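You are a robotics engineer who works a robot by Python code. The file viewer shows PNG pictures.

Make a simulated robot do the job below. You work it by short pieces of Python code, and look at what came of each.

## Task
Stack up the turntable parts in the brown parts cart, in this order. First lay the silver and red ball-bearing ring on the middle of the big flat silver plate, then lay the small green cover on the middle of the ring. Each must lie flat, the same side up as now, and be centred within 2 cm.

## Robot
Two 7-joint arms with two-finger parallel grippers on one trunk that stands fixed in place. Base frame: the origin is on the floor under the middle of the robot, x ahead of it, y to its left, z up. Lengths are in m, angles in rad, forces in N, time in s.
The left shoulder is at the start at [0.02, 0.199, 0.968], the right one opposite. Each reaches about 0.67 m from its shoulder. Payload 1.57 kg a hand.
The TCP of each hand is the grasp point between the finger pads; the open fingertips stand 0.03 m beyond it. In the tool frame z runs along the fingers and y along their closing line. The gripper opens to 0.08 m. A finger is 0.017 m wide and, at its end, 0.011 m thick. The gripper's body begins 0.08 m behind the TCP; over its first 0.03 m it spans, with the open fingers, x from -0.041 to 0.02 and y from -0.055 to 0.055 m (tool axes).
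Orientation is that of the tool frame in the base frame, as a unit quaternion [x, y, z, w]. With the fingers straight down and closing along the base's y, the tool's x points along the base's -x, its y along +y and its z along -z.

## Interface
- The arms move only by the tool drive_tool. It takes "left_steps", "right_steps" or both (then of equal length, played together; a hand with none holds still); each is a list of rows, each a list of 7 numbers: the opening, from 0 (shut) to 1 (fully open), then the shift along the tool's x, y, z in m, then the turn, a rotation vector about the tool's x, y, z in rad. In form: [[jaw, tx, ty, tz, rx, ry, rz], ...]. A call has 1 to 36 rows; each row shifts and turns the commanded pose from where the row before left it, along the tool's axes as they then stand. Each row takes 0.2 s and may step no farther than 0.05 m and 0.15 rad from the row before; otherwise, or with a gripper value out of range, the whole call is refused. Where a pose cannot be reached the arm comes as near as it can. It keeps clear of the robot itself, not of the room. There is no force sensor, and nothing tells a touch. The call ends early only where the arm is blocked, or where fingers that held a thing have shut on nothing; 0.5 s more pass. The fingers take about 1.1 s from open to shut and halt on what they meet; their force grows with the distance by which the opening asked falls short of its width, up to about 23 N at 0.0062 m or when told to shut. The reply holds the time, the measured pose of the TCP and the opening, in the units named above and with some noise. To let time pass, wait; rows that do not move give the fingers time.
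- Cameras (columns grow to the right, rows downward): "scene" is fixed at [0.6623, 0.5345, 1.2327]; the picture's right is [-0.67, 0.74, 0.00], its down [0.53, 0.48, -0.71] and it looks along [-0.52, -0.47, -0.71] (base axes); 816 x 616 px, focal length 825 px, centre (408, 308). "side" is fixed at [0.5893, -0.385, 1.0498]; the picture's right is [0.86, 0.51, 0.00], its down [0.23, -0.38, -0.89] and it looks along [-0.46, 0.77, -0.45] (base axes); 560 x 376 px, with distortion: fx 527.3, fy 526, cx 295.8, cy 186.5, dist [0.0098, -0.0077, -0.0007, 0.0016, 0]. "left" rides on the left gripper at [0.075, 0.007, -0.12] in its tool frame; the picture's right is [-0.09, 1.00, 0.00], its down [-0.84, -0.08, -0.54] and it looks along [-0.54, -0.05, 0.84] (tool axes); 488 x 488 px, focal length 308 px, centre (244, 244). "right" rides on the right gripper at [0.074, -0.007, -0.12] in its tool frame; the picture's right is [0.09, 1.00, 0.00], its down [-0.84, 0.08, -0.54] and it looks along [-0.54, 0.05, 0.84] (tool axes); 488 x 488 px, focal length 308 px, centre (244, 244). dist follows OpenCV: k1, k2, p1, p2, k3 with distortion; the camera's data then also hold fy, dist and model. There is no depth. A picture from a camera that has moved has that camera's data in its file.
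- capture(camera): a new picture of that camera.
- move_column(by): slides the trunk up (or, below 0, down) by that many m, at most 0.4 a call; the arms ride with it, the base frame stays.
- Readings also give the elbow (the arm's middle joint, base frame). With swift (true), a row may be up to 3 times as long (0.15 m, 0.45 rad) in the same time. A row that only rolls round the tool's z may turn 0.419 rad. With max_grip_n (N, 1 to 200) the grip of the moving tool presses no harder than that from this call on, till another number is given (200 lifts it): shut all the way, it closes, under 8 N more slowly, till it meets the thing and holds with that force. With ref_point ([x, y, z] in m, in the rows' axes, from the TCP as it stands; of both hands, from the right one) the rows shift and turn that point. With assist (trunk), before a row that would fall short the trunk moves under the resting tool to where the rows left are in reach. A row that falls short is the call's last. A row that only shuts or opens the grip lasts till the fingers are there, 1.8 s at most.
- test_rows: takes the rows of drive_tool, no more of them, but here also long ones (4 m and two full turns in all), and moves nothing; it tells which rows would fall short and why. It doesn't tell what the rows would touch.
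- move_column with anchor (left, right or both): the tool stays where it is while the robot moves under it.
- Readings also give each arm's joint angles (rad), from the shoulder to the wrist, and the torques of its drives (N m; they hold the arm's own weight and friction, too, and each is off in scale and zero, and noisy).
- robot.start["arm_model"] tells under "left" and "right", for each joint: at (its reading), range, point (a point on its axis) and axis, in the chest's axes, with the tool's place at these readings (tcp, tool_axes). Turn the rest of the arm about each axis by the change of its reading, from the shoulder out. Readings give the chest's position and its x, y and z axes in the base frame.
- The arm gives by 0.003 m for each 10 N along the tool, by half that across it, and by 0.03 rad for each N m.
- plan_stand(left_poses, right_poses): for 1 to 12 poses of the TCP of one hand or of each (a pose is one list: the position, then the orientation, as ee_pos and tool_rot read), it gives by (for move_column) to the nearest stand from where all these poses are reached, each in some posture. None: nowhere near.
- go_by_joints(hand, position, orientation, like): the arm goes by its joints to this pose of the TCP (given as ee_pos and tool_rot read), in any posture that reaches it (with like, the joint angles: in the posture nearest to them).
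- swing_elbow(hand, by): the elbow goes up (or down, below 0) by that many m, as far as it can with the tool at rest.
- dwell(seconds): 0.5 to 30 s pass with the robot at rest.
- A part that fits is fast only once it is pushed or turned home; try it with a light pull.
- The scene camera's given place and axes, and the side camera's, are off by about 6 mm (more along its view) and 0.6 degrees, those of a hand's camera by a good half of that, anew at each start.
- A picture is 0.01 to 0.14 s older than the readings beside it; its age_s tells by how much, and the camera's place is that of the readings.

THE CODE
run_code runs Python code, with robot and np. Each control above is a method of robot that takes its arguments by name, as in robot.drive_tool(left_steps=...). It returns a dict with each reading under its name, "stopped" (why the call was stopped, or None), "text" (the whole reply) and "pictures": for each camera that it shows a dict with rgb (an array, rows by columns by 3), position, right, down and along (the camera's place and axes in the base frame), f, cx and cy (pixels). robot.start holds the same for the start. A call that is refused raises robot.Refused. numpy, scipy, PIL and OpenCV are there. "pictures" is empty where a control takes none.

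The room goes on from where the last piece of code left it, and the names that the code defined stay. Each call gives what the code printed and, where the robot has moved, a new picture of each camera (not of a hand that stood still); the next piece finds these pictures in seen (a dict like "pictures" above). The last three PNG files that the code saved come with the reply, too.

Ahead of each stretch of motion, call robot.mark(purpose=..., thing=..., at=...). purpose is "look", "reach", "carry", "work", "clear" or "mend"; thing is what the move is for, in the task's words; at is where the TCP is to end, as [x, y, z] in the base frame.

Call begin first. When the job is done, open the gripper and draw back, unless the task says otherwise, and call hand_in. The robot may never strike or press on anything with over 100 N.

Request:
begin()

```text
The code runs in /workdir/runs/start0.
t: 0.0
left_ee_pos: [0.2882, 0.3479, 0.8014]
left_tool_rot: [0.0, 1.0, 0.0, 0.0]
left_width: 0.0796
left_joint angles: [0.757, 1.232, -0.401, 1.909, 1.452, -2.011, 0.501]
left_joint torques: [5.06, 4.31, 3.57, 0.25, 0.03, -0.03, -0.01]
left_elbow: [0.0962, 0.4211, 0.9207]
right_ee_pos: [0.3471, 0.0426, 0.8341]
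right_tool_rot: [0.0, 1.0, 0.0, 0.0]
right_width: 0.0804
right_joint angles: [1.651, -0.08, -1.349, 1.169, -1.58, 1.801, -1.883]
right_joint torques: [8.71, 0.71, 3.26, 0.48, 0.03, -0.01, -0.02]
right_elbow: [0.254, -0.1545, 0.9918]
trunk travel left (down, up): [-0.343, 0.897]
chest position: [-0.0003, 0.0003, 0.9676]
chest axes: [[1.0, 0.0, 0.0], [0.0, 1.0, 0.0], [0.0, 0.0, 1.0]]
at 0 s; pictures: scene, right, left, side
```

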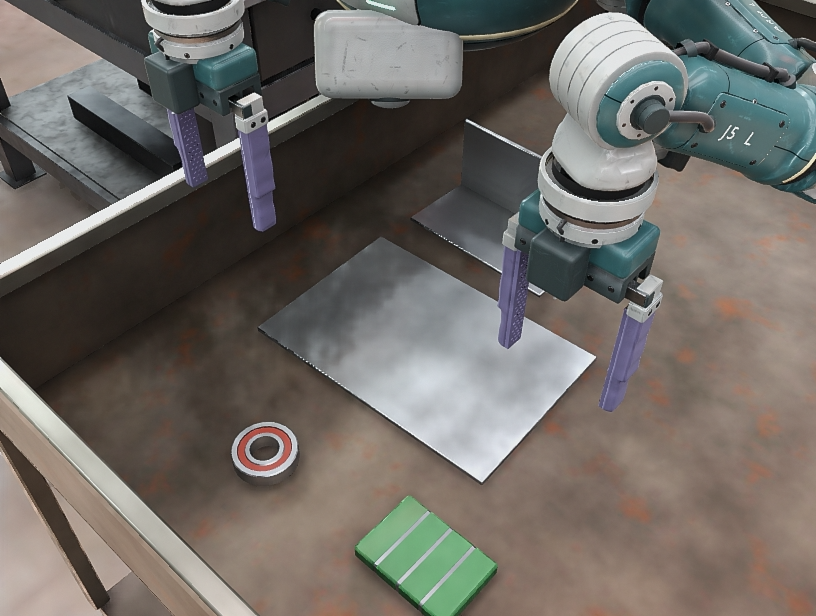

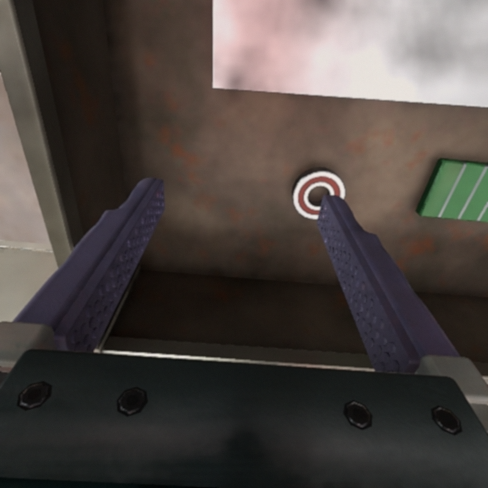

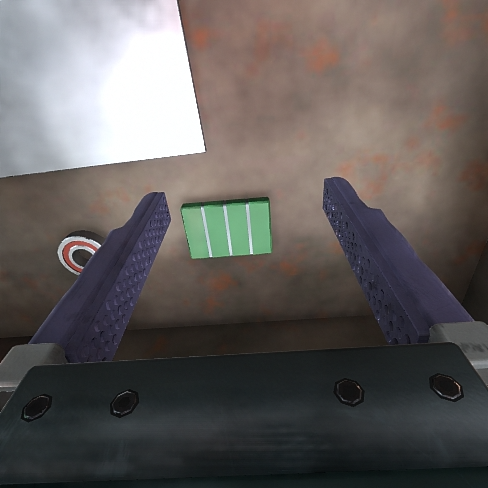

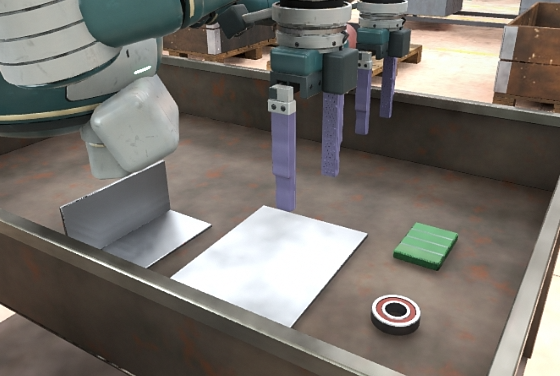

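```python
import pprint
S=robot.start
for k,v in S.items():
    if k not in('pictures','text'):
        print(k, v)
for c,p in S['pictures'].items():
    print(c,{k:v for k,v in p.items() if k!='rgb'}, p['rgb'].shape)
from PIL import Image
def crop(p,box,s,name):
    im=Image.fromarray(p['rgb']).crop(box)
    im=im.resize((im.width*s,im.height*s),Image.BICUBIC); im.save(name)
P=S['pictures']
crop(P['scene'],(210,400,330,500),8,'a.png')
crop(P['scene'],(340,480,510,616),6,'b.png')
crop(P['side'],(350,210,480,350),7,'c.png')
```

```text
stopped None
t 0.0
left_ee_pos [0.2882, 0.3479, 0.8014]
left_tool_rot [0.0, 1.0, 0.0, 0.0]
left_width 0.0796
left_joint angles [0.757, 1.232, -0.401, 1.909, 1.452, -2.011, 0.501]
left_joint torques [5.06, 4.31, 3.57, 0.25, 0.03, -0.03, -0.01]
left_elbow [0.0962, 0.4211, 0.9207]
right_ee_pos [0.3471, 0.0426, 0.8341]
right_tool_rot [0.0, 1.0, 0.0, 0.0]
right_width 0.0804
right_joint angles [1.651, -0.08, -1.349, 1.169, -1.58, 1.801, -1.883]
right_joint torques [8.71, 0.71, 3.26, 0.48, 0.03, -0.01, -0.02]
right_elbow [0.254, -0.1545, 0.9918]
trunk travel left (down, up) [-0.343, 0.897]
chest position [-0.0003, 0.0003, 0.9676]
chest axes [[1.0, 0.0, 0.0], [0.0, 1.0, 0.0], [0.0, 0.0, 1.0]]
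arm_model {'left': {'at': [0.75782, 1.23185, -0.40073, 1.90904, 1.45281, -2.0101, 0.50161], 'range': [[-1.15192, 2.96706], [-0.40143, 2.56563], [-2.56563, 2.56563], [0.03491, 2.51327], [-2.86234, 2.86234], [-2.00713, 2.00713], [-3.00197, 3.00197]], 'point': [[0.02, 0.1378, 0.0], [0.02, 0.1989, 0.0], [0.0364, 0.2666, -0.0173], [0.0988, 0.4211, -0.0482], [0.1686, 0.4126, -0.0209], [0.2877, 0.3472, 0.0429], [0.2877, 0.3472, -0.0121]], 'axis': [[0.0, -1.0, 0.0], [0.7263, 0.0, 0.6874], [-0.2286, -0.9431, 0.2415], [0.3137, -0.3062, -0.8988], [-0.7935, 0.4353, -0.4252], [-0.4809, -0.8768, -0.0001], [0.0, -0.0001, 1.0]], 'slides': [False, False, False, False, False, False, False], 'tcp': [0.2877, 0.3472, -0.1671], 'tool_axes': [[-1.0, 0.0, 0.0], [0.0, 1.0, 0.0001], [0.0, 0.0001, -1.0]]}, 'right': {'at': [1.65195, -0.07976, -1.34862, 1.16972, -1.58005, 1.80066, -1.88373], 'range': [[-1.15192, 2.96706], [-0.40143, 2.56563], [-2.56563, 2.56563], [0.03491, 2.51327], [-2.86234, 2.86234], [-2.00713, 2.00713], [-3.00197, 3.00197]], 'point': [[0.02, -0.1378, 0.0], [0.02, -0.1989, 0.0], [0.0913, -0.1932, 0.0058], [0.2552, -0.1544, 0.0249], [0.3013, -0.097, 0.0408], [0.3464, 0.0421, 0.075], [0.3464, 0.0421, 0.02]], 'axis': [[0.0, -1.0, 0.0], [0.081, 0.0, -0.9967], [0.9935, 0.0797, 0.0808], [-0.0615, -0.2197, 0.9736], [0.3001, 0.9263, 0.228], [-0.9513, 0.3082, 0.0], [0.0001, 0.0001, -1.0]], 'slides': [False, False, False, False, False, False, False], 'tcp': [0.3464, 0.0421, -0.135], 'tool_axes': [[-1.0, 0.0004, -0.0001], [0.0004, 1.0, 0.0001], [0.0001, 0.0001, -1.0]]}}
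scene {'position': array([0.6623, 0.5345, 1.2327]), 'right': array([-0.6717,  0.7408,  0.    ]), 'down': array([ 0.5253,  0.4763, -0.7051]), 'along': array([-0.5224, -0.4736, -0.7091]), 'f': 825.1, 'cx': 408.0, 'cy': 308.0, 'age_s': 0.092} (616, 816, 3)
right {'position': array([0.2728, 0.0341, 0.954 ]), 'right': array([-9.270e-02,  9.957e-01,  2.000e-04]), 'down': array([0.8371, 0.0778, 0.5415]), 'along': array([ 0.5391,  0.0504, -0.8407]), 'f': 308.0, 'cx': 244.0, 'cy': 244.0, 'age_s': 0.038} (488, 488, 3)
left {'position': array([0.2142, 0.3555, 0.9198]), 'right': array([ 9.140e-02,  9.958e-01, -6.000e-04]), 'down': array([ 0.8369, -0.0764,  0.5419]), 'along': array([ 0.5396, -0.0502, -0.8405]), 'f': 308.0, 'cx': 244.0, 'cy': 244.0, 'age_s': 0.026} (488, 488, 3)
side {'position': array([ 0.5893, -0.385 ,  1.0498]), 'right': array([0.8601, 0.5101, 0.    ]), 'down': array([ 0.2278, -0.3841, -0.8947]), 'along': array([-0.4564,  0.7696, -0.4466]), 'f': 527.3, 'cx': 295.8, 'cy': 186.5, 'fy': 526.0, 'dist': array([ 0.0098, -0.0077, -0.0007,  0.0016,  0.    ]), 'model': 'radial', 'age_s': 0.107} (376, 560, 3)
at 0 s; pictures: a.png, b.png, c.png
```

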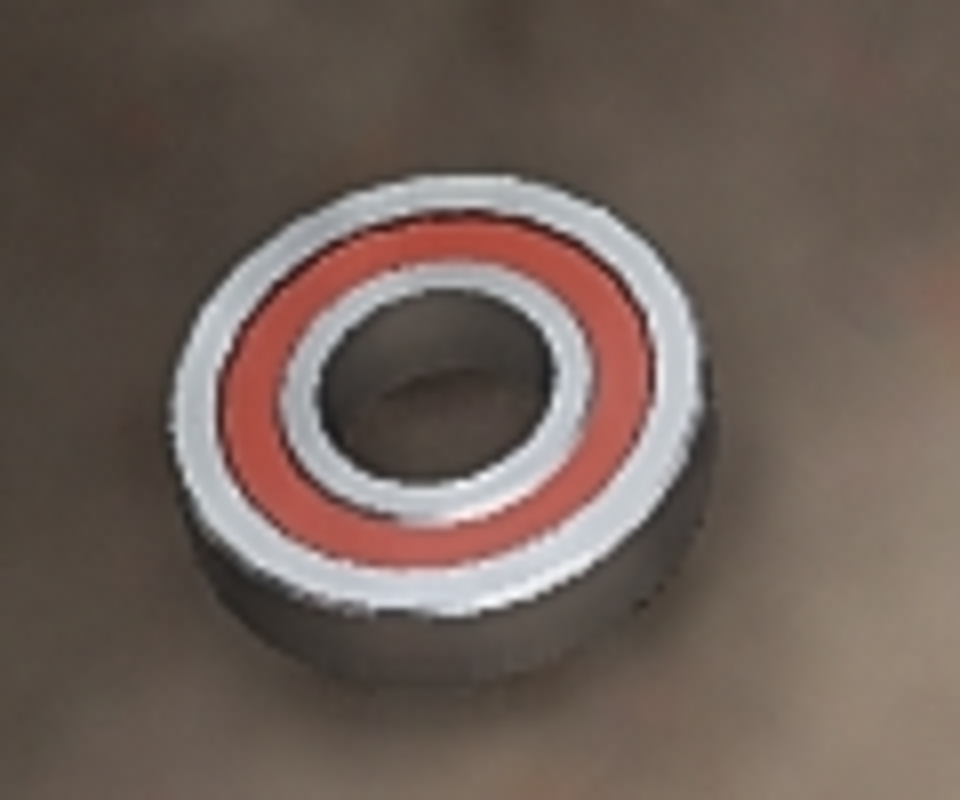

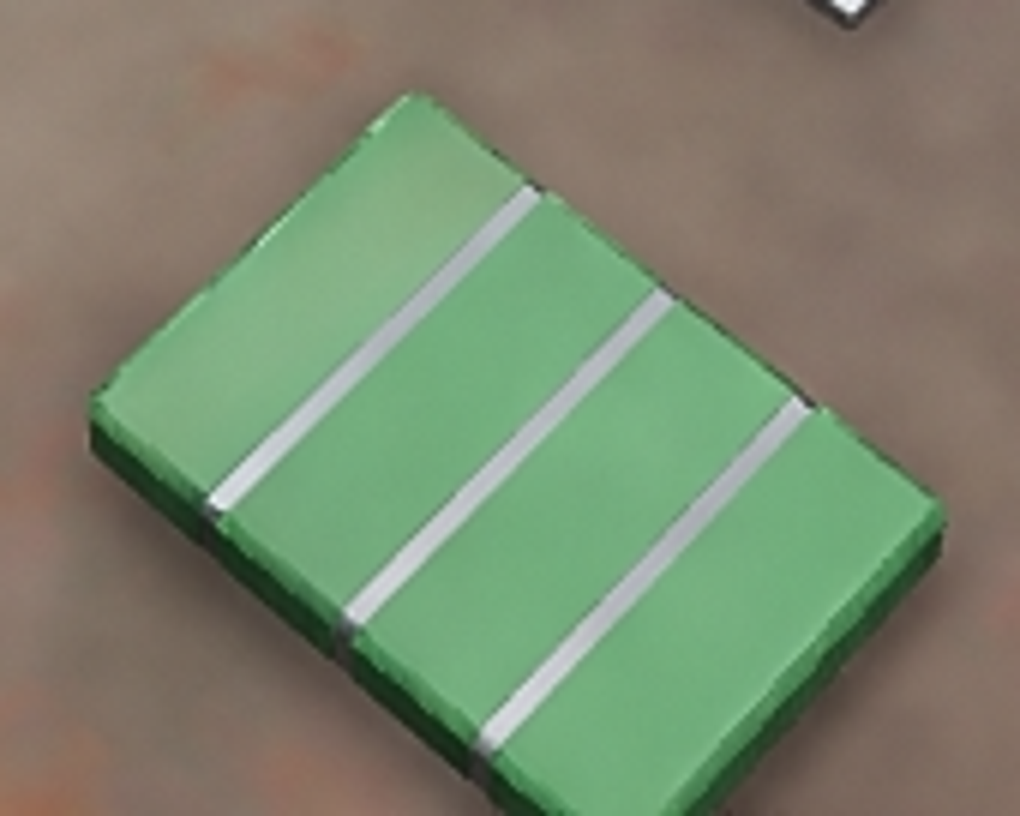

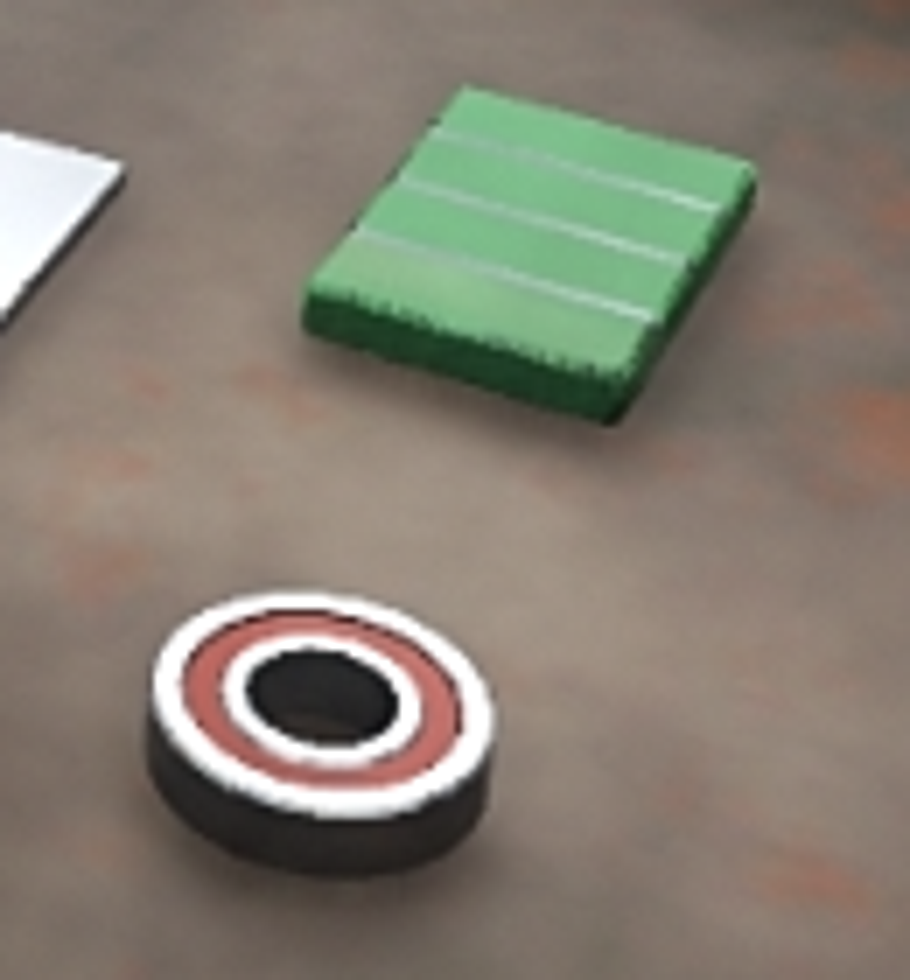

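```python
crop(P['left'],(40,130,290,290),5,'a.png')
crop(P['right'],(270,140,488,240),5,'b.png')
crop(P['side'],(150,190,390,340),5,'c.png')
```

```text
at 0 s; pictures: a.png, b.png, c.png
```

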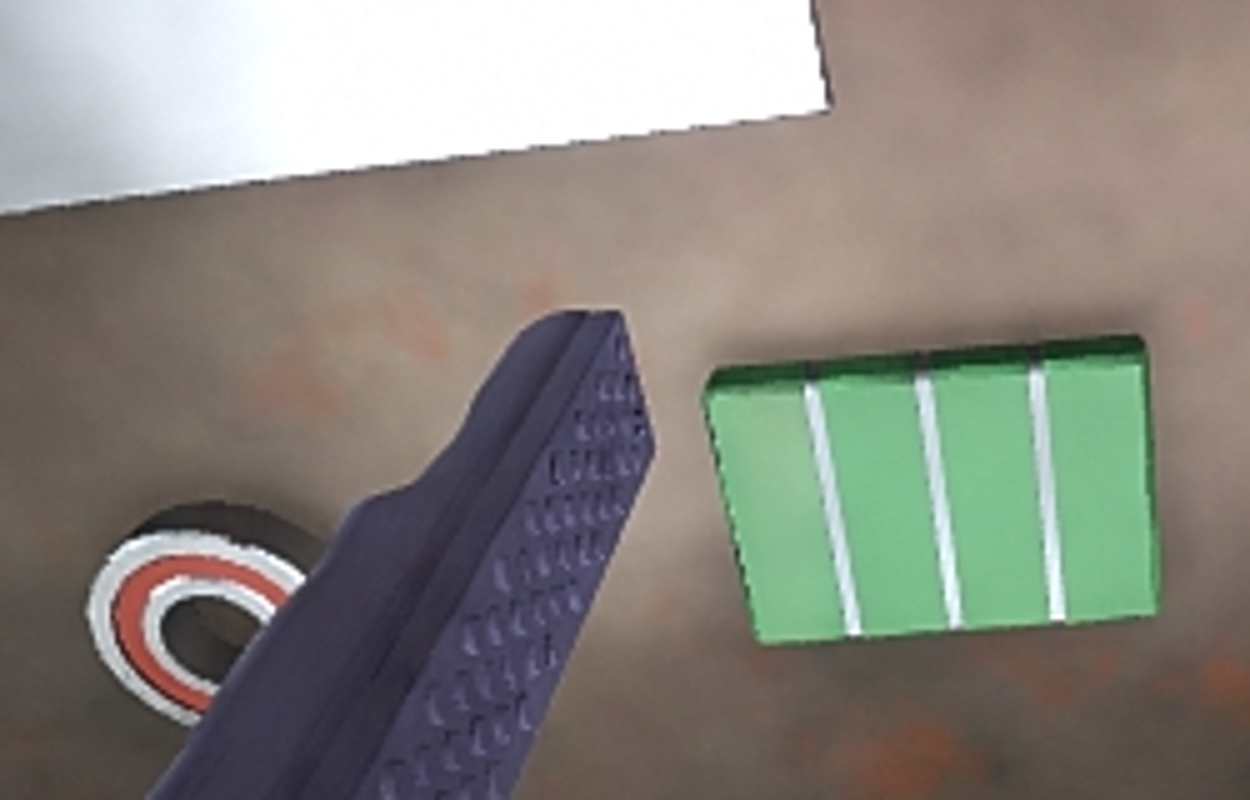

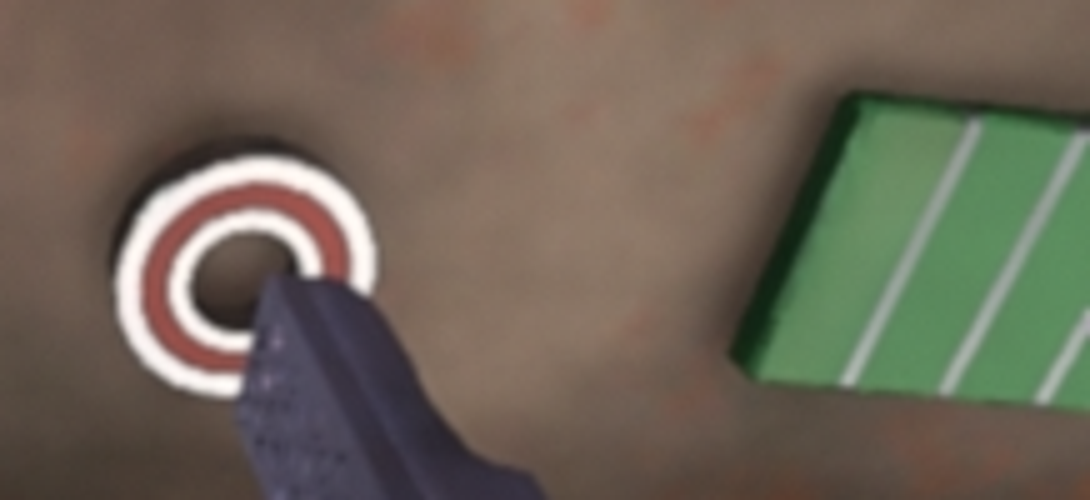

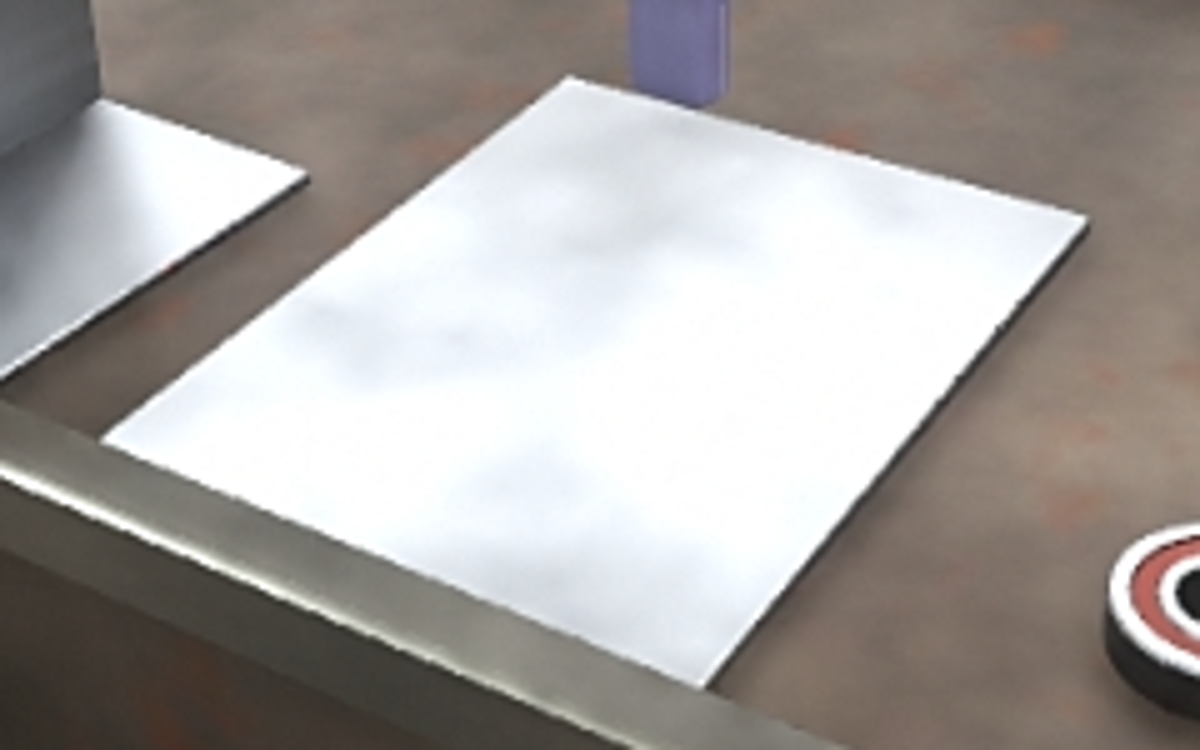

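```python
crop(P['scene'],(240,220,640,500),3,'a.png')
crop(P['scene'],(160,140,300,250),7,'b.png')
crop(P['side'],(260,80,410,230),7,'c.png')
```

```text
at 0 s; pictures: a.png, b.png, c.png
```

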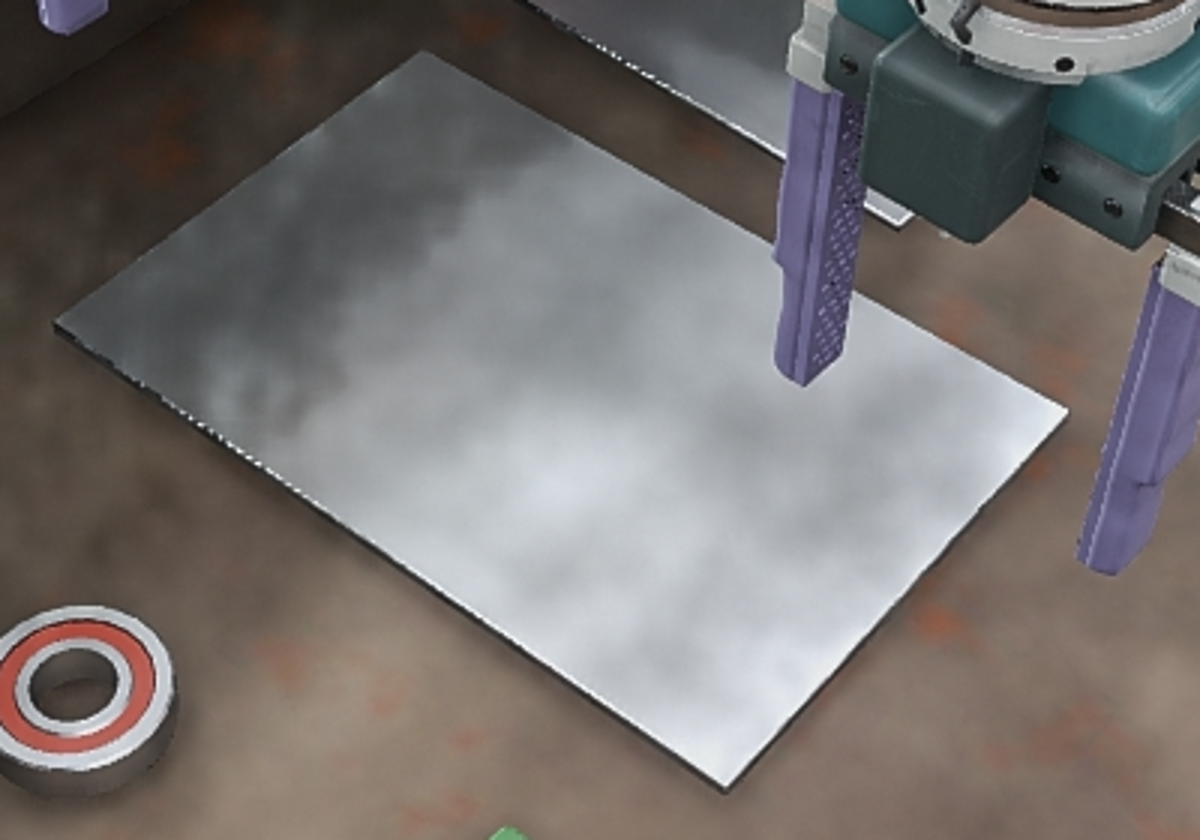

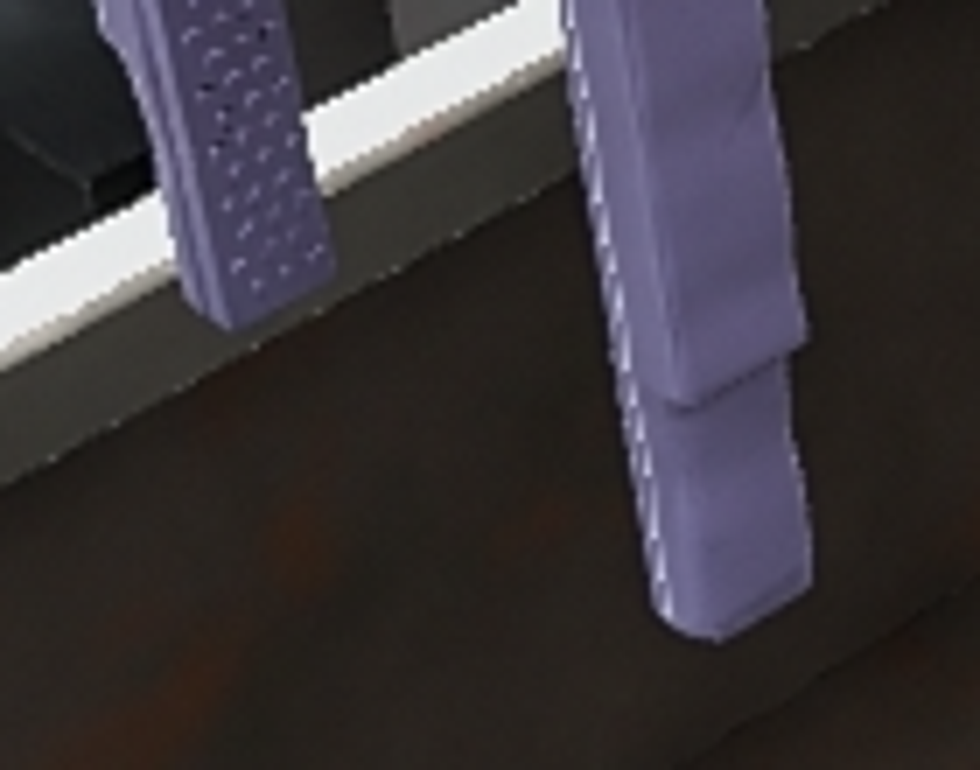

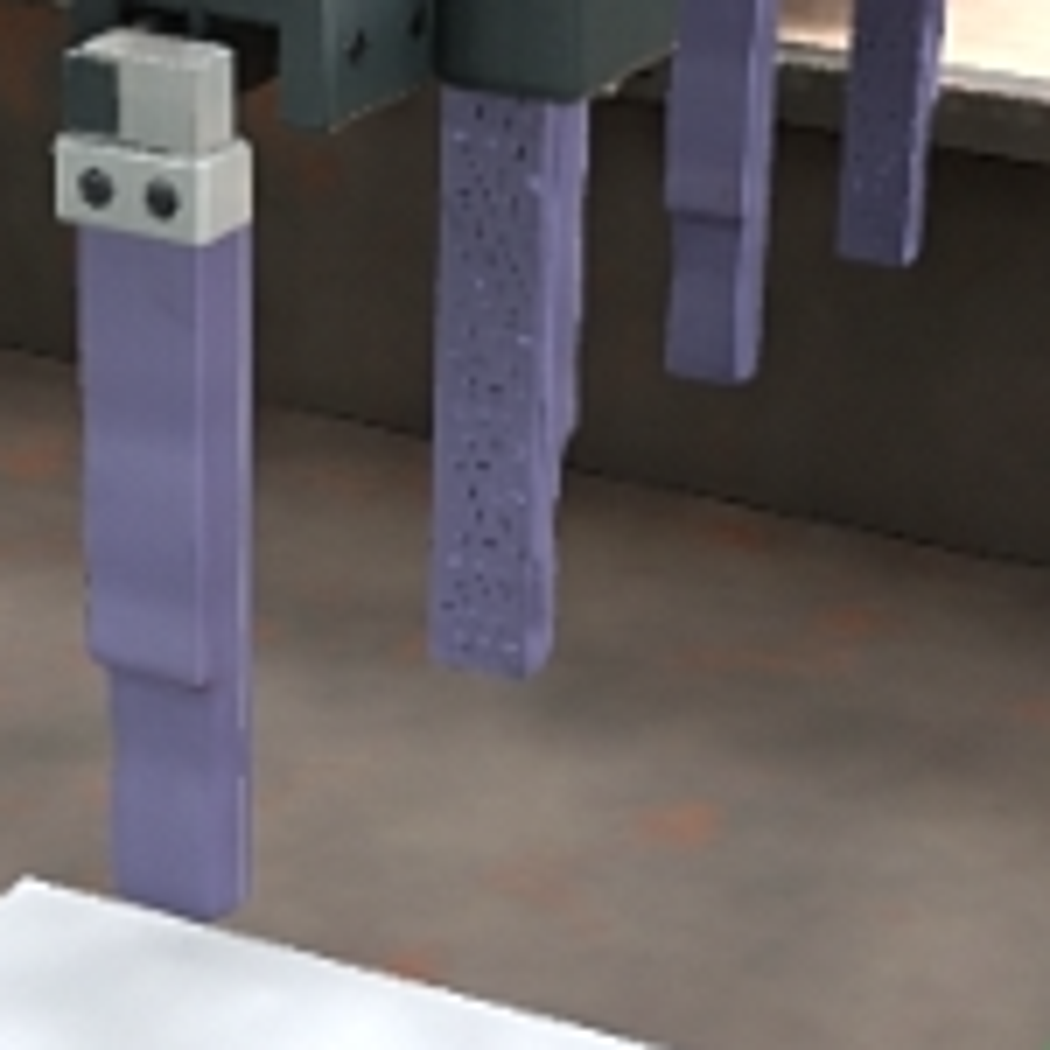

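```python
from scipy.spatial.transform import Rotation as R
from scipy.optimize import least_squares
import cv2
def proj(p,X,d=np.zeros(6)):
    M=np.array([p['right'],p['down'],p['along']])
    c=(np.atleast_2d(X)-p['position'])@M.T-d[:3]
    c=R.from_rotvec(d[3:]).apply(c)
    x=c[:,0]/c[:,2]; y=c[:,1]/c[:,2]
    if 'dist' in p:
        k1,k2,p1,p2,k3=p['dist']; r2=x*x+y*y; g=1+k1*r2+k2*r2**2
        x,y=x*g+2*p1*x*y+p2*(r2+2*x*x), y*g+p1*(r2+2*y*y)+2*p2*x*y
    return np.squeeze(np.c_[p['f']*x+p['cx'],p.get('fy',p['f'])*y+p['cy']])
def back(p,uv,z,d=np.zeros(6)):
    r=least_squares(lambda q:proj(p,[q[0],q[1],z],d)-uv,[0.35,0.15])
    return np.r_[r.x,z]
def C(x0,y0,s): return lambda u,v:(x0+u/s,y0+v/s)
sa,sb,sp,sf=C(210,400,8),C(340,480,6),C(240,220,3),C(160,140,7)
da,dp,df=C(350,210,7),C(150,190,5),C(260,80,7)
la,ra=C(40,130,5),C(270,140,5)
obs=[('A','scene',sp(54,322)),('A','right',(213,87.5)),
('B','scene',sp(725,787)),('B','side',dp(1088,217)),('B','left',la(830,109)),
('C','scene',sp(1069,410)),('C','side',dp(568,75)),('D','scene',sp(423,50)),
('ring','scene',sa(437,388)),('ring','side',da(323,697)),('ring','right',ra(245,280)),
('1m','scene',sb(532,190)),('1p','scene',sb(216,504)),('2m','scene',sb(664,295)),('2p','scene',sb(353,618)),('3m','scene',sb(802,403)),('3p','scene',sb(489,742)),
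('1m','left',la(812,381)),('1p','left',la(853,634)),('2m','left',la(923,375)),('2p','left',la(955,628)),('3m','left',la(1037,369)),('3p','left',la(1058,620)),
('1m','right',ra(976,119)),('1p','right',ra(848,385)),('2m','right',ra(1081,131)),('2p','right',ra(946,393)),('3p','right',ra(1043,402)),
('1m','side',da(354,233)),('1p','side',da(655,319)),('2m','side',da(397,180)),('2p','side',da(688,262)),('3m','side',da(432,130)),('3p','side',da(720,209))]
L0=np.array(S['left_ee_pos']);R0=np.array(S['right_ee_pos'])
w=0.008
known=[(R0+[w,-.04,-.03],'scene',sf(232,332)),(R0+[-w,-.04,-.03],'scene',sf(337,277)),
(L0+[w,-.04,-.03],'scene',sp(805,387)),(L0+[-w,-.04,-.03],'scene',sp(843,352)),
(R0+[-w,.04,-.03],'side',df(430,665)),(R0+[w,.04,-.03],'side',df(527,682)),
(L0+[-w,.04,-.03],'side',df(838,258)),(L0+[w,.04,-.03],'side',df(905,267)),
(L0+[-w,-.04,-.03],'left',la(622,310)),(L0+[w,-.04,-.03],'left',la(657,450)),
(R0+[-w,.04,-.03],'right',ra(270,277)),(R0+[w,.04,-.03],'right',ra(235,410)),
(L0+[-w,.04,-.03],'left',(325,178)),(R0+[-w,-.04,-.03],'right',(163,179))]
cams=['scene','side','left','right']
for X,c,uv in known: print(c,np.round(proj(P[c],X)-uv,1))
def unpack(x):
    D={c:x[6*i:6*i+6] for i,c in enumerate(cams)}
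    q=x[24:]; pts={}
    cx,cy,z,a,hx,hy=q[:6]
    Rz=R.from_euler('z',a)
    for n,(i,j) in dict(A=(1,-1),B=(1,1),C=(-1,1),D=(-1,-1)).items(): pts[n]=np.array([cx,cy,z])+Rz.apply([i*hx,j*hy,0])
    pts['ring']=q[6:9]
    cx,cy,z,a,hx,hy=q[9:15]; Rz=R.from_euler('z',a)
    for k in(1,2,3):
        for n,i in(('m',-1),('p',1)): pts[f'{k}{n}']=np.array([cx,cy,z])+Rz.apply([i*hx,(k-2)*hy,0])
    return D,pts
def res(x):
    D,pts=unpack(x); r=[]
    for n,c,uv in obs: r+=list((proj(P[c],pts[n],D[c])-uv)/0.6)
    for X,c,uv in known: r+=list((proj(P[c],X,D[c])-uv)/(2.5 if c in('left','right') else 1.5))
    for c in cams:
        s=1 if c in('scene','side') else 0.6
        r+=list(D[c][:3]/(0.005*s))+list(D[c][3:]/(0.008*s))
    return np.array(r)
x0=np.r_[np.zeros(24),.25,.15,.65,0,.08,.12,.43,.13,.66,.42,.3,.66,0,.03,.02]
sol=least_squares(res,x0); D,pts=unpack(sol.x)
np.set_printoptions(precision=4,suppress=True,linewidth=150)
print(sol.cost,D,pts,sol.x[24:],np.sqrt(np.diag(np.linalg.inv(sol.jac.T@sol.jac)))[24:],sep='\n')
print(res(sol.x).round(1))
```

```text
scene [-1.3 -9. ]
scene [-1.6 -9.2]
scene [ 2.6 -8. ]
scene [ 2.5 -7.7]
side [-4.6 -3.6]
side [-5.5 -2.9]
side [-5.1 -2.7]
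side [-5.5 -2.4]
left [ 1.5 11.2]
left [1.  9.3]
right [-1.   7.5]
right [-0.6  6.8]
left [-6.5 12.3]
right [ 8.8 10.9]
21.042165707096714
{'scene': array([-0.0023, -0.0029, -0.0086, -0.0057, -0.0049,  0.0016]), 'side': array([-0.0031, -0.0017,  0.0045, -0.0031,  0.004 ,  0.0013]), 'left': array([-0.0011,  0.0048,  0.0049,  0.0005, -0.0012,  0.0043]), 'right': array([ 0.0021,  0.0034,  0.0072, -0.0007,  0.0028,  0.0031])}
{'A': array([0.3179, 0.0075, 0.6013]), 'B': array([0.3084, 0.3061, 0.6013]), 'C': array([0.1089, 0.2998, 0.6013]), 'D': array([0.1183, 0.0012, 0.6013]), 'ring': array([0.4203, 0.1385, 0.611 ]), '1m': array([0.3674, 0.2937, 0.609 ]), '1p': array([0.4342, 0.2937, 0.609 ]), '2m': array([0.3674, 0.3189, 0.609 ]), '2p': array([0.4342, 0.3189, 0.609 ]), '3m': array([0.3674, 0.3441, 0.609 ]), '3p': array([0.4342, 0.344 , 0.609 ])}
[ 0.2134  0.1536  0.6013  0.0317  0.0998  0.1494  0.4203  0.1385  0.611   0.4008  0.3189  0.609  -0.      0.0334  0.0252]
[0.0009 0.0008 0.0013 0.0028 0.0005 0.0005 0.0008 0.0008 0.0011 0.0007 0.0007 0.0011 0.0044 0.0002 0.0002]
[-0.4  0.3 -0.1  0.3  0.  -0.7  1.1  0.  -0.4 -0.8  0.3  0.4  0.5  0.1  0.4 -0.2 -0.1 -0.1 -0.1  0.2  0.3  0.   0.3 -0.2 -0.3  0.4  0.6 -0.3 -1.
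  0.8  0.6 -0.3 -0.  -0.4 -0.5  2.   0.4 -0.6  0.1  1.   0.4 -1.  -0.1  0.   0.3 -0.7  0.1  0.5 -0.4 -0.4  0.9 -0.  -0.5 -0.2 -0.5 -0.4 -0.2 -0.4
 -0.4 -0.2 -0.8 -0.1 -0.   0.2  0.   0.1  0.2  0.1 -0.1  0.1 -0.4  0.  -0.   0.1 -0.2  0.4  0.4 -0.4 -0.2  0.1 -0.4 -0.2 -0.5  0.   0.4  0.1  0.3
 -0.2 -0.2 -0.2 -0.2  0.1 -0.8  0.5  0.9  0.7 -0.5 -0.6 -1.7 -0.7 -0.6  0.2 -0.6 -0.3  0.9 -0.4  0.5  0.2 -0.4  1.6  1.6  0.1 -0.3  0.9  0.7  1.1
  2.4 -0.1  0.6  0.6]
at 0 s; pictures: none, as the robot has not moved
```

```python
def res2(x,usef=True):
    D,pts=unpack(x); r=[]
    for n,c,uv in obs: r+=list((proj(P[c],pts[n],D[c])-uv)/0.6)
    if usef:
        for X,c,uv in known: r+=list((proj(P[c],X+[x[-2],0,-x[-1]],D[c])-uv)/(2.5 if c in('left','right') else 1.5))
    for c in cams:
        s=1 if c in('scene','side') else 0.6
        r+=list(D[c][:3]/(np.array([.004,.004,.007])*s))+list(D[c][3:]/(0.007*s))
    return np.array(r+[x[-1]/0.01,x[-2]/0.002])
for uf in(True,False):
    s2=least_squares(res2,np.r_[sol.x,0,0],args=(uf,))
    print(s2.cost,unpack(s2.x)[0],s2.x[24:],np.sqrt(np.diag(np.linalg.inv(s2.jac.T@s2.jac)))[24:],sep='\n')
# ring size
zt=pts['ring'][2]
for c,uvs in(('scene',[sa(172,420),sa(703,370),sa(470,172),sa(420,617)]),('side',[da(151,690),da(496,718),da(305,591),da(350,819)])):
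    print(c,[np.linalg.norm(back(P[c],np.array(u),zt,D[c])-pts['ring']).round(4) for u in uvs])
for h in(.012,.014,.016,.018):
    th=np.linspace(0,2*np.pi,200)
    X=pts['ring']+np.c_[.031*np.cos(th),.031*np.sin(th),-h+0*th]
    print(h,(proj(P['scene'],X,D['scene'])[:,1].max()-400)*8,(proj(P['side'],X,D['side'])[:,1].max()-210)*7)
print('cover corners')
for c,uvs in(('scene',[sb(415,90),sb(89,402),sb(948,514)]),('side',[da(465,85),da(758,165),da(304,295),da(622,378)]),('left',[la(704,393),la(760,646),la(1161,614),la(1147,360)])):
    print(c,[back(P[c],np.array(u),.608,D[c]) for u in uvs])
X=back(P['side'],np.array(da(622,378)),.608,D['side'])
for z in(.598,.596,.594,.592): print(z,(proj(P['side'],[X[0],X[1],z],D['side'])-[350,210])*7,(proj(P['side'],[*pts['B'][:2],z],D['side'])-[150,190])*5)
print((proj(P['side'],pts['B'],D['side'])-[150,190])*5)
print('floor edges',[back(P['scene'],np.array(u),.596,D['scene']) for u in[(40,388),(260,248),(430,150)]],[back(P['right'],np.array(u),.596,D['right']) for u in[(140,270),(480,297)]],[back(P['side'],np.array(u),.596,D['side']) for u in[(410,161),(260,130)]])
for z in(.7,.72,.74,.76):
    print(z,[back(P['scene'],np.array(u),z,D['scene']) for u in[(0,277),(320,105),(0,358),(255,615)]],[back(P['side'],np.array(u),z,D['side']) for u in[(0,208),(318,340),(560,210),(497,365)]])
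```

```text
17.863682299158008
{'scene': array([-0.001 , -0.0036, -0.0073, -0.0057, -0.0053,  0.0018]), 'side': array([-0.0043, -0.0014,  0.0063, -0.0032,  0.0046,  0.0005]), 'left': array([-0.0013,  0.0025,  0.0053,  0.0003, -0.0011,  0.0036]), 'right': array([ 0.002 ,  0.0011,  0.0076, -0.0015,  0.0011,  0.0027])}
[ 0.2112  0.1539  0.6007  0.0319  0.0999  0.1493  0.4181  0.1386  0.6102  0.3986  0.3189  0.6081 -0.0003  0.0334  0.0252 -0.0022  0.0007]
[0.0017 0.0007 0.0027 0.0027 0.0005 0.0005 0.0016 0.0008 0.0025 0.0015 0.0007 0.0025 0.0043 0.0002 0.0002 0.0014 0.0022]
13.972568268670408
{'scene': array([ 0.0005, -0.0043, -0.0115, -0.0054, -0.0054, -0.0002]), 'side': array([-0.0049, -0.0004,  0.0043, -0.0041,  0.0054, -0.0016]), 'left': array([-0.0002,  0.001 ,  0.0031, -0.0006, -0.0009,  0.0031]), 'right': array([ 0.0007, -0.0003,  0.0053, -0.0019,  0.0015,  0.0015])}
[ 0.2086  0.1537  0.5988  0.0298  0.1005  0.1506  0.417   0.138   0.6086  0.3975  0.3198  0.6062 -0.0018  0.0337  0.0254  0.      0.    ]
[0.0022 0.0019 0.0035 0.0036 0.0008 0.0011 0.0022 0.0019 0.0032 0.0021 0.002  0.0033 0.0046 0.0003 0.0003 0.002  0.01  ]
scene [np.float64(0.0302), np.float64(0.0306), np.float64(0.031), np.float64(0.0312)]
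side [np.float64(0.0309), np.float64(0.0307), np.float64(0.0311), np.float64(0.0322)]
0.012 675.5673328651019 867.3741825633311
0.014 685.3962063082245 876.1462800576498
0.016 695.1881866389922 884.894554412884
0.018 704.9434811881933 893.6191036138912
cover corners
scene [array([0.366 , 0.2694, 0.608 ]), array([0.4344, 0.2694, 0.608 ]), array([0.3668, 0.3691, 0.608 ])]
side [array([0.3663, 0.3697, 0.608 ]), array([0.4356, 0.369 , 0.608 ]), array([0.367 , 0.2656, 0.608 ]), array([0.4349, 0.2701, 0.608 ])]
left [array([0.3673, 0.2695, 0.608 ]), array([0.437 , 0.2696, 0.608 ]), array([0.4359, 0.3689, 0.608 ]), array([0.3677, 0.3684, 0.608 ])]
0.598 [616.2831 417.7422] [1090.5387  225.8754]
0.596 [615.148  425.6358] [1090.17    231.1222]
0.594 [614.0156 433.5114] [1089.8022  236.3581]
0.592 [612.8859 441.3688] [1089.4351  241.5832]
[1091.1524  217.1446]
floor edges [array([ 0.5178, -0.0943,  0.596 ]), array([ 0.2269, -0.0956,  0.596 ]), array([-0.0655, -0.0807,  0.596 ])] [array([ 0.5649, -0.0887,  0.596 ]), array([0.5672, 0.4252, 0.596 ])] [array([0.2605, 0.6339, 0.596 ]), array([-0.1244,  0.6281,  0.596 ])]
0.7 [array([ 0.4944, -0.1459,  0.7   ]), array([ 0.0706, -0.1455,  0.7   ]), array([ 0.5473, -0.0491,  0.7   ]), array([0.5494, 0.2936, 0.7   ])] [array([-0.0942, -0.0445,  0.7   ]), array([ 0.4068, -0.0462,  0.7   ]), array([0.5681, 0.3446, 0.7   ]), array([0.5574, 0.0076, 0.7   ])]
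0.72 [array([ 0.5008, -0.1207,  0.72  ]), array([ 0.0926, -0.1203,  0.72  ]), array([ 0.5517, -0.0275,  0.72  ]), array([0.5537, 0.3026, 0.72  ])] [array([-0.0553, -0.0638,  0.72  ]), array([ 0.4169, -0.0654,  0.72  ]), array([0.569, 0.303, 0.72 ]), array([ 0.5589, -0.0147,  0.72  ])]
0.74 [array([ 0.5072, -0.0956,  0.74  ]), array([ 0.1147, -0.0952,  0.74  ]), array([ 0.5561, -0.0059,  0.74  ]), array([0.5581, 0.3115, 0.74  ])] [array([-0.0165, -0.0832,  0.74  ]), array([ 0.4271, -0.0847,  0.74  ]), array([0.5699, 0.2614, 0.74  ]), array([ 0.5604, -0.037 ,  0.74  ])]
0.76 [array([ 0.5135, -0.0704,  0.76  ]), array([ 0.1367, -0.07  ,  0.76  ]), array([0.5605, 0.0157, 0.76  ]), array([0.5624, 0.3205, 0.76  ])] [array([ 0.0223, -0.1025,  0.76  ]), array([ 0.4373, -0.104 ,  0.76  ]), array([0.5709, 0.2197, 0.76  ]), array([ 0.562 , -0.0594,  0.76  ])]
at 0 s; pictures: none, as the robot has not moved
```

```python
from scipy.interpolate import PchipInterpolator
Rdown=R.from_quat([0,1,0,0])
def yawR(a): return R.from_euler('z',a)*Rdown
def ease(t): return t*t*(3-2*t)
def bez(ctrl,n):
    ctrl=np.array(ctrl,float); T=np.linspace(0,1,400); from math import comb
    k=len(ctrl)-1
    B=sum(comb(k,i)*((1-T)**(k-i)*T**i)[:,None]*ctrl[i] for i in range(k+1))
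    s=np.r_[0,np.cumsum(np.linalg.norm(np.diff(B,axis=0),axis=1))]
    u=ease(np.arange(1,n+1)/n)*s[-1]
    return np.c_[[np.interp(u,s,B[:,j]) for j in range(3)]].T
def rows(p0,R0_,ps,R1,jaw,turn_frac=1.0):
    n=len(ps); out=[]; p=np.array(p0,float); Rc=R0_
    rv=(R0_.inv()*R1).as_rotvec(); jaw=np.broadcast_to(jaw,(n,))
    for i,q in enumerate(ps):
        Rn=R0_*R.from_rotvec(rv*ease(min(1,(i+1)/(n*turn_frac))))
        out.append([float(jaw[i]),*map(float,Rc.inv().apply(q-p)),*map(float,(Rc.inv()*Rn).as_rotvec())]); p=np.array(q); Rc=Rn
    return out
RG=yawR(-np.pi/2)
ring=np.array([.419,.1385]); plate=np.array([.2115,.154]); cover=np.array([.3995,.319])
way=[[*ring,.69],[*ring,.629],[*ring,.67],[.347,.144,.67],[*plate,.67],[*plate,.633],[*plate,.68],[*cover,.68],[*cover,.629],[*cover,.68],[*plate,.68],[*plate,.647],[*plate,.72]]
r=rows(L0,Rdown,np.array(way[:1]),RG,1)+rows(way[0],RG,np.array(way[1:]),RG,1)
print(robot.test_rows(left_steps=r)['text'])
print(robot.test_rows(right_steps=rows(R0,Rdown,np.array([[*ring,.629]]),Rdown,1))['text'])
rr=rows(R0,Rdown,np.array([[.347,-.08,.834]]*len(r)),Rdown,1)
print(robot.test_rows(left_steps=r,right_steps=rr)['text'])
```

```text
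every row is in reach
right hand would fall short: row 1 (row 1: joint 2 at its end (1 is at the shoulder); short by 0.131 m and 0.0 rad; no clear posture reaches the last pose from here; with assist the robot looks for a place from which the rows are in reach)
every row is in reach
at 0 s; pictures: scene, side
```

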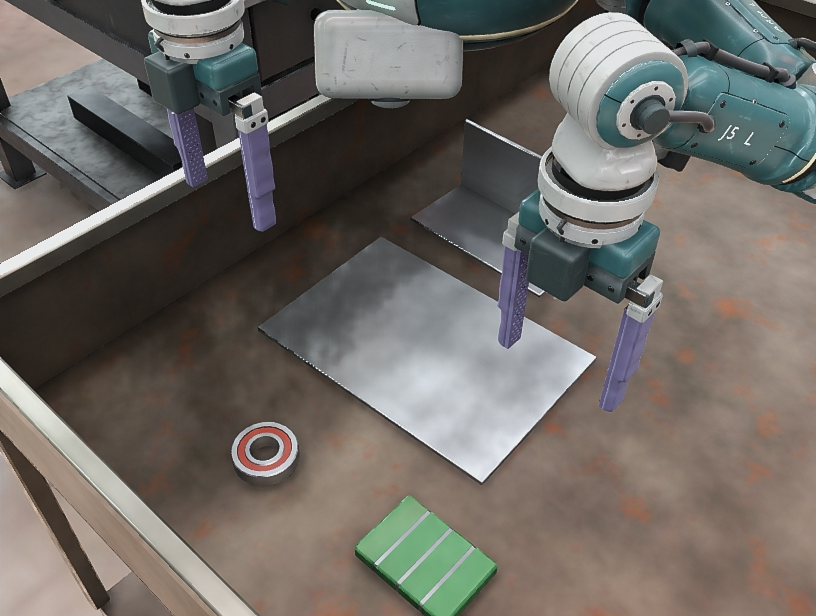

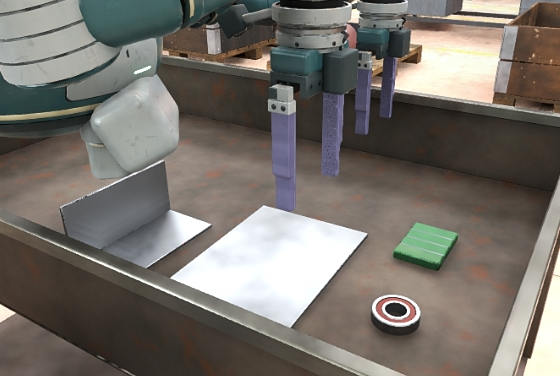

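```python
for tgt in ([.419,.12,.69],[.419,.10,.69],[.419,.08,.69],[.39,.1385,.69],[.37,.1385,.69],[.347,.13,.67],[.347,.11,.67],[.347,.06,.67],[.2115,.13,.64],[.2115,.10,.64],[.18,.154,.64]):
    w_=np.array([[tgt[0],.22,tgt[2]],tgt])
    r=rows(L0,Rdown,w_[:1],RG,1)+rows(w_[0],RG,w_[1:],RG,1)
    print(tgt,robot.test_rows(left_steps=r)['text'][:200])
```

```text
[0.419, 0.12, 0.69] every row is in reach
[0.419, 0.1, 0.69] every row is in reach
[0.419, 0.08, 0.69] every row is in reach
[0.39, 0.1385, 0.69] every row is in reach
[0.37, 0.1385, 0.69] every row is in reach
[0.347, 0.13, 0.67] left hand would fall short: row 2 (row 2: the arm would meet the other arm; short by 0.006 m and 0.0 rad; the last pose is in reach with the trunk moved by -0.1 m; with assist the robot looks for a pl
[0.347, 0.11, 0.67] left hand would fall short: row 2 (row 2: the arm would meet the other arm; short by 0.024 m and 0.0 rad; the last pose is in reach with the trunk moved by 0.15 m; with assist the robot looks for a pl
[0.347, 0.06, 0.67] left hand would fall short: row 2 (row 2: the arm would meet the other arm; short by 0.074 m and 0.0 rad; the last pose is in reach with the trunk moved by 0.15 m; with assist the robot looks for a pl
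[0.2115, 0.13, 0.64] every row is in reach
[0.2115, 0.1, 0.64] every row is in reach
[0.18, 0.154, 0.64] every row is in reach
at 0 s; pictures: scene, side
```

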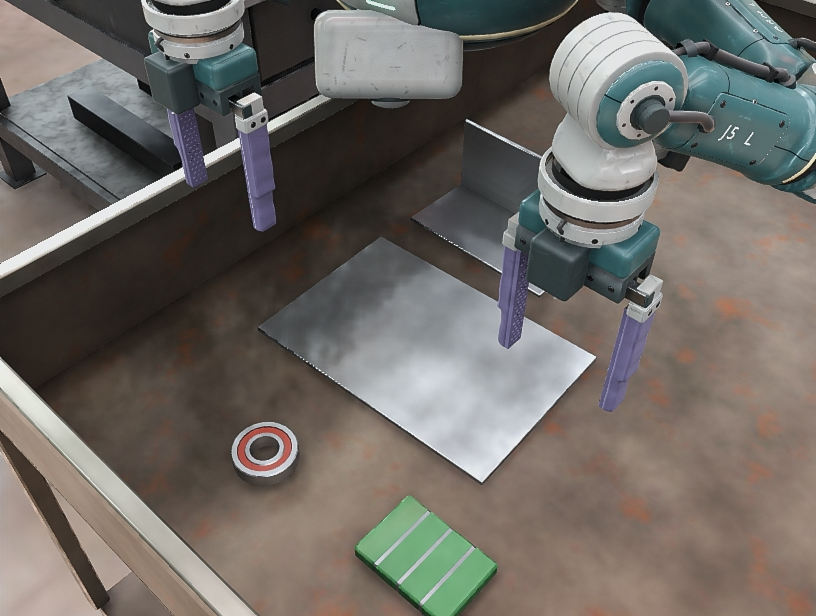

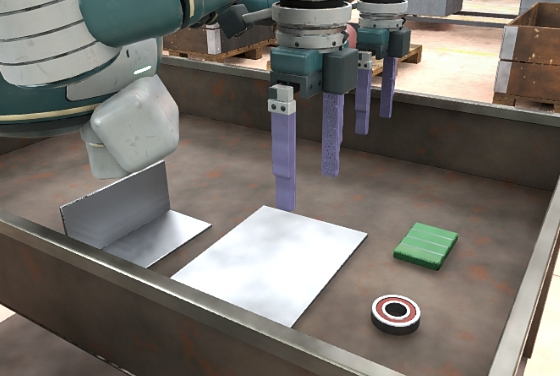

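```python
def show(o):
    print({k:o[k] for k in o if k.startswith('left') or k in('t','stopped','chest position')})
tgt=np.array([*ring,.672])
ps=bez([L0,[.39,.25,.77],[*ring,.73],tgt],17)
r=rows(L0,Rdown,ps,RG,1,0.95)
t=robot.test_rows(left_steps=r)['text']; print(t)
if t.startswith('every row'):
    robot.mark(purpose='reach',thing='silver and red ball-bearing ring',at=[*map(float,ring),.629])
    o1=robot.drive_tool(left_steps=r); show(o1); cmd=tgt.copy()
```

```text
every row is in reach
{'stopped': None, 't': 3.8, 'left_ee_pos': [0.4189, 0.1379, 0.6735], 'left_tool_rot': [0.706, 0.708, 0.0, -0.001], 'left_width': 0.0796, 'left_joint angles': [1.21, 0.389, -1.29, 1.168, 1.211, -1.567, -0.836], 'left_joint torques': [9.22, 0.48, 3.27, 0.83, -0.07, 0.07, -0.01], 'left_elbow': [0.2384, 0.2648, 0.8932], "left joints allow a turn about the tool's z of": [2.094, -4.538], 'chest position': [-0.0003, 0.0003, 0.9674]}
at 4 s; pictures: scene, left, side
```

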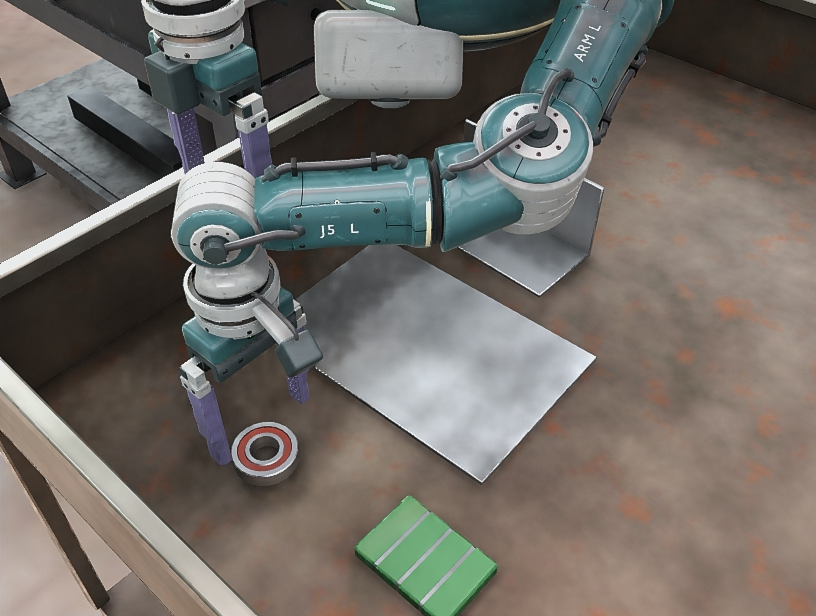

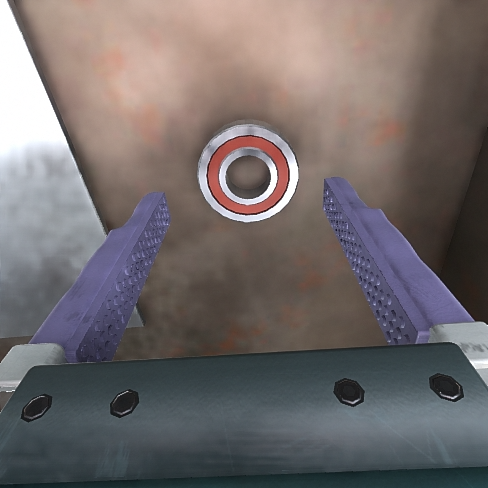

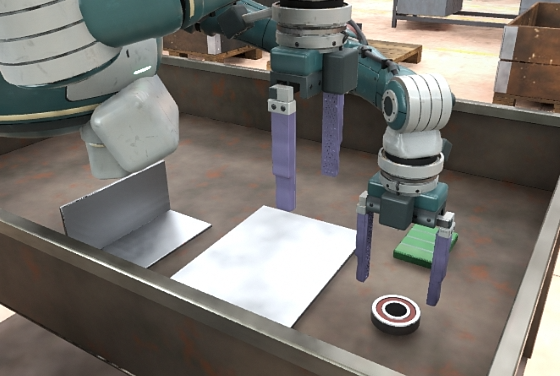

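```python
P1=dict(seen)
print({k:v for k,v in P1['left'].items() if k!='rgb'})
crop(P1['left'],(140,110,360,240),5,'a.png')
crop(P1['scene'],(190,370,330,500),7,'b.png')
crop(P1['side'],(340,240,460,345),8,'c.png')
```

```text
{'position': array([0.4259, 0.2124, 0.7913]), 'right': array([ 0.9959, -0.0902, -0.0031]), 'down': array([-0.0743, -0.8385,  0.5398]), 'along': array([-0.0514, -0.5373, -0.8418]), 'f': 308.0, 'cx': 244.0, 'cy': 244.0, 'age_s': 0.038}
at 4 s; pictures: a.png, b.png, c.png
```

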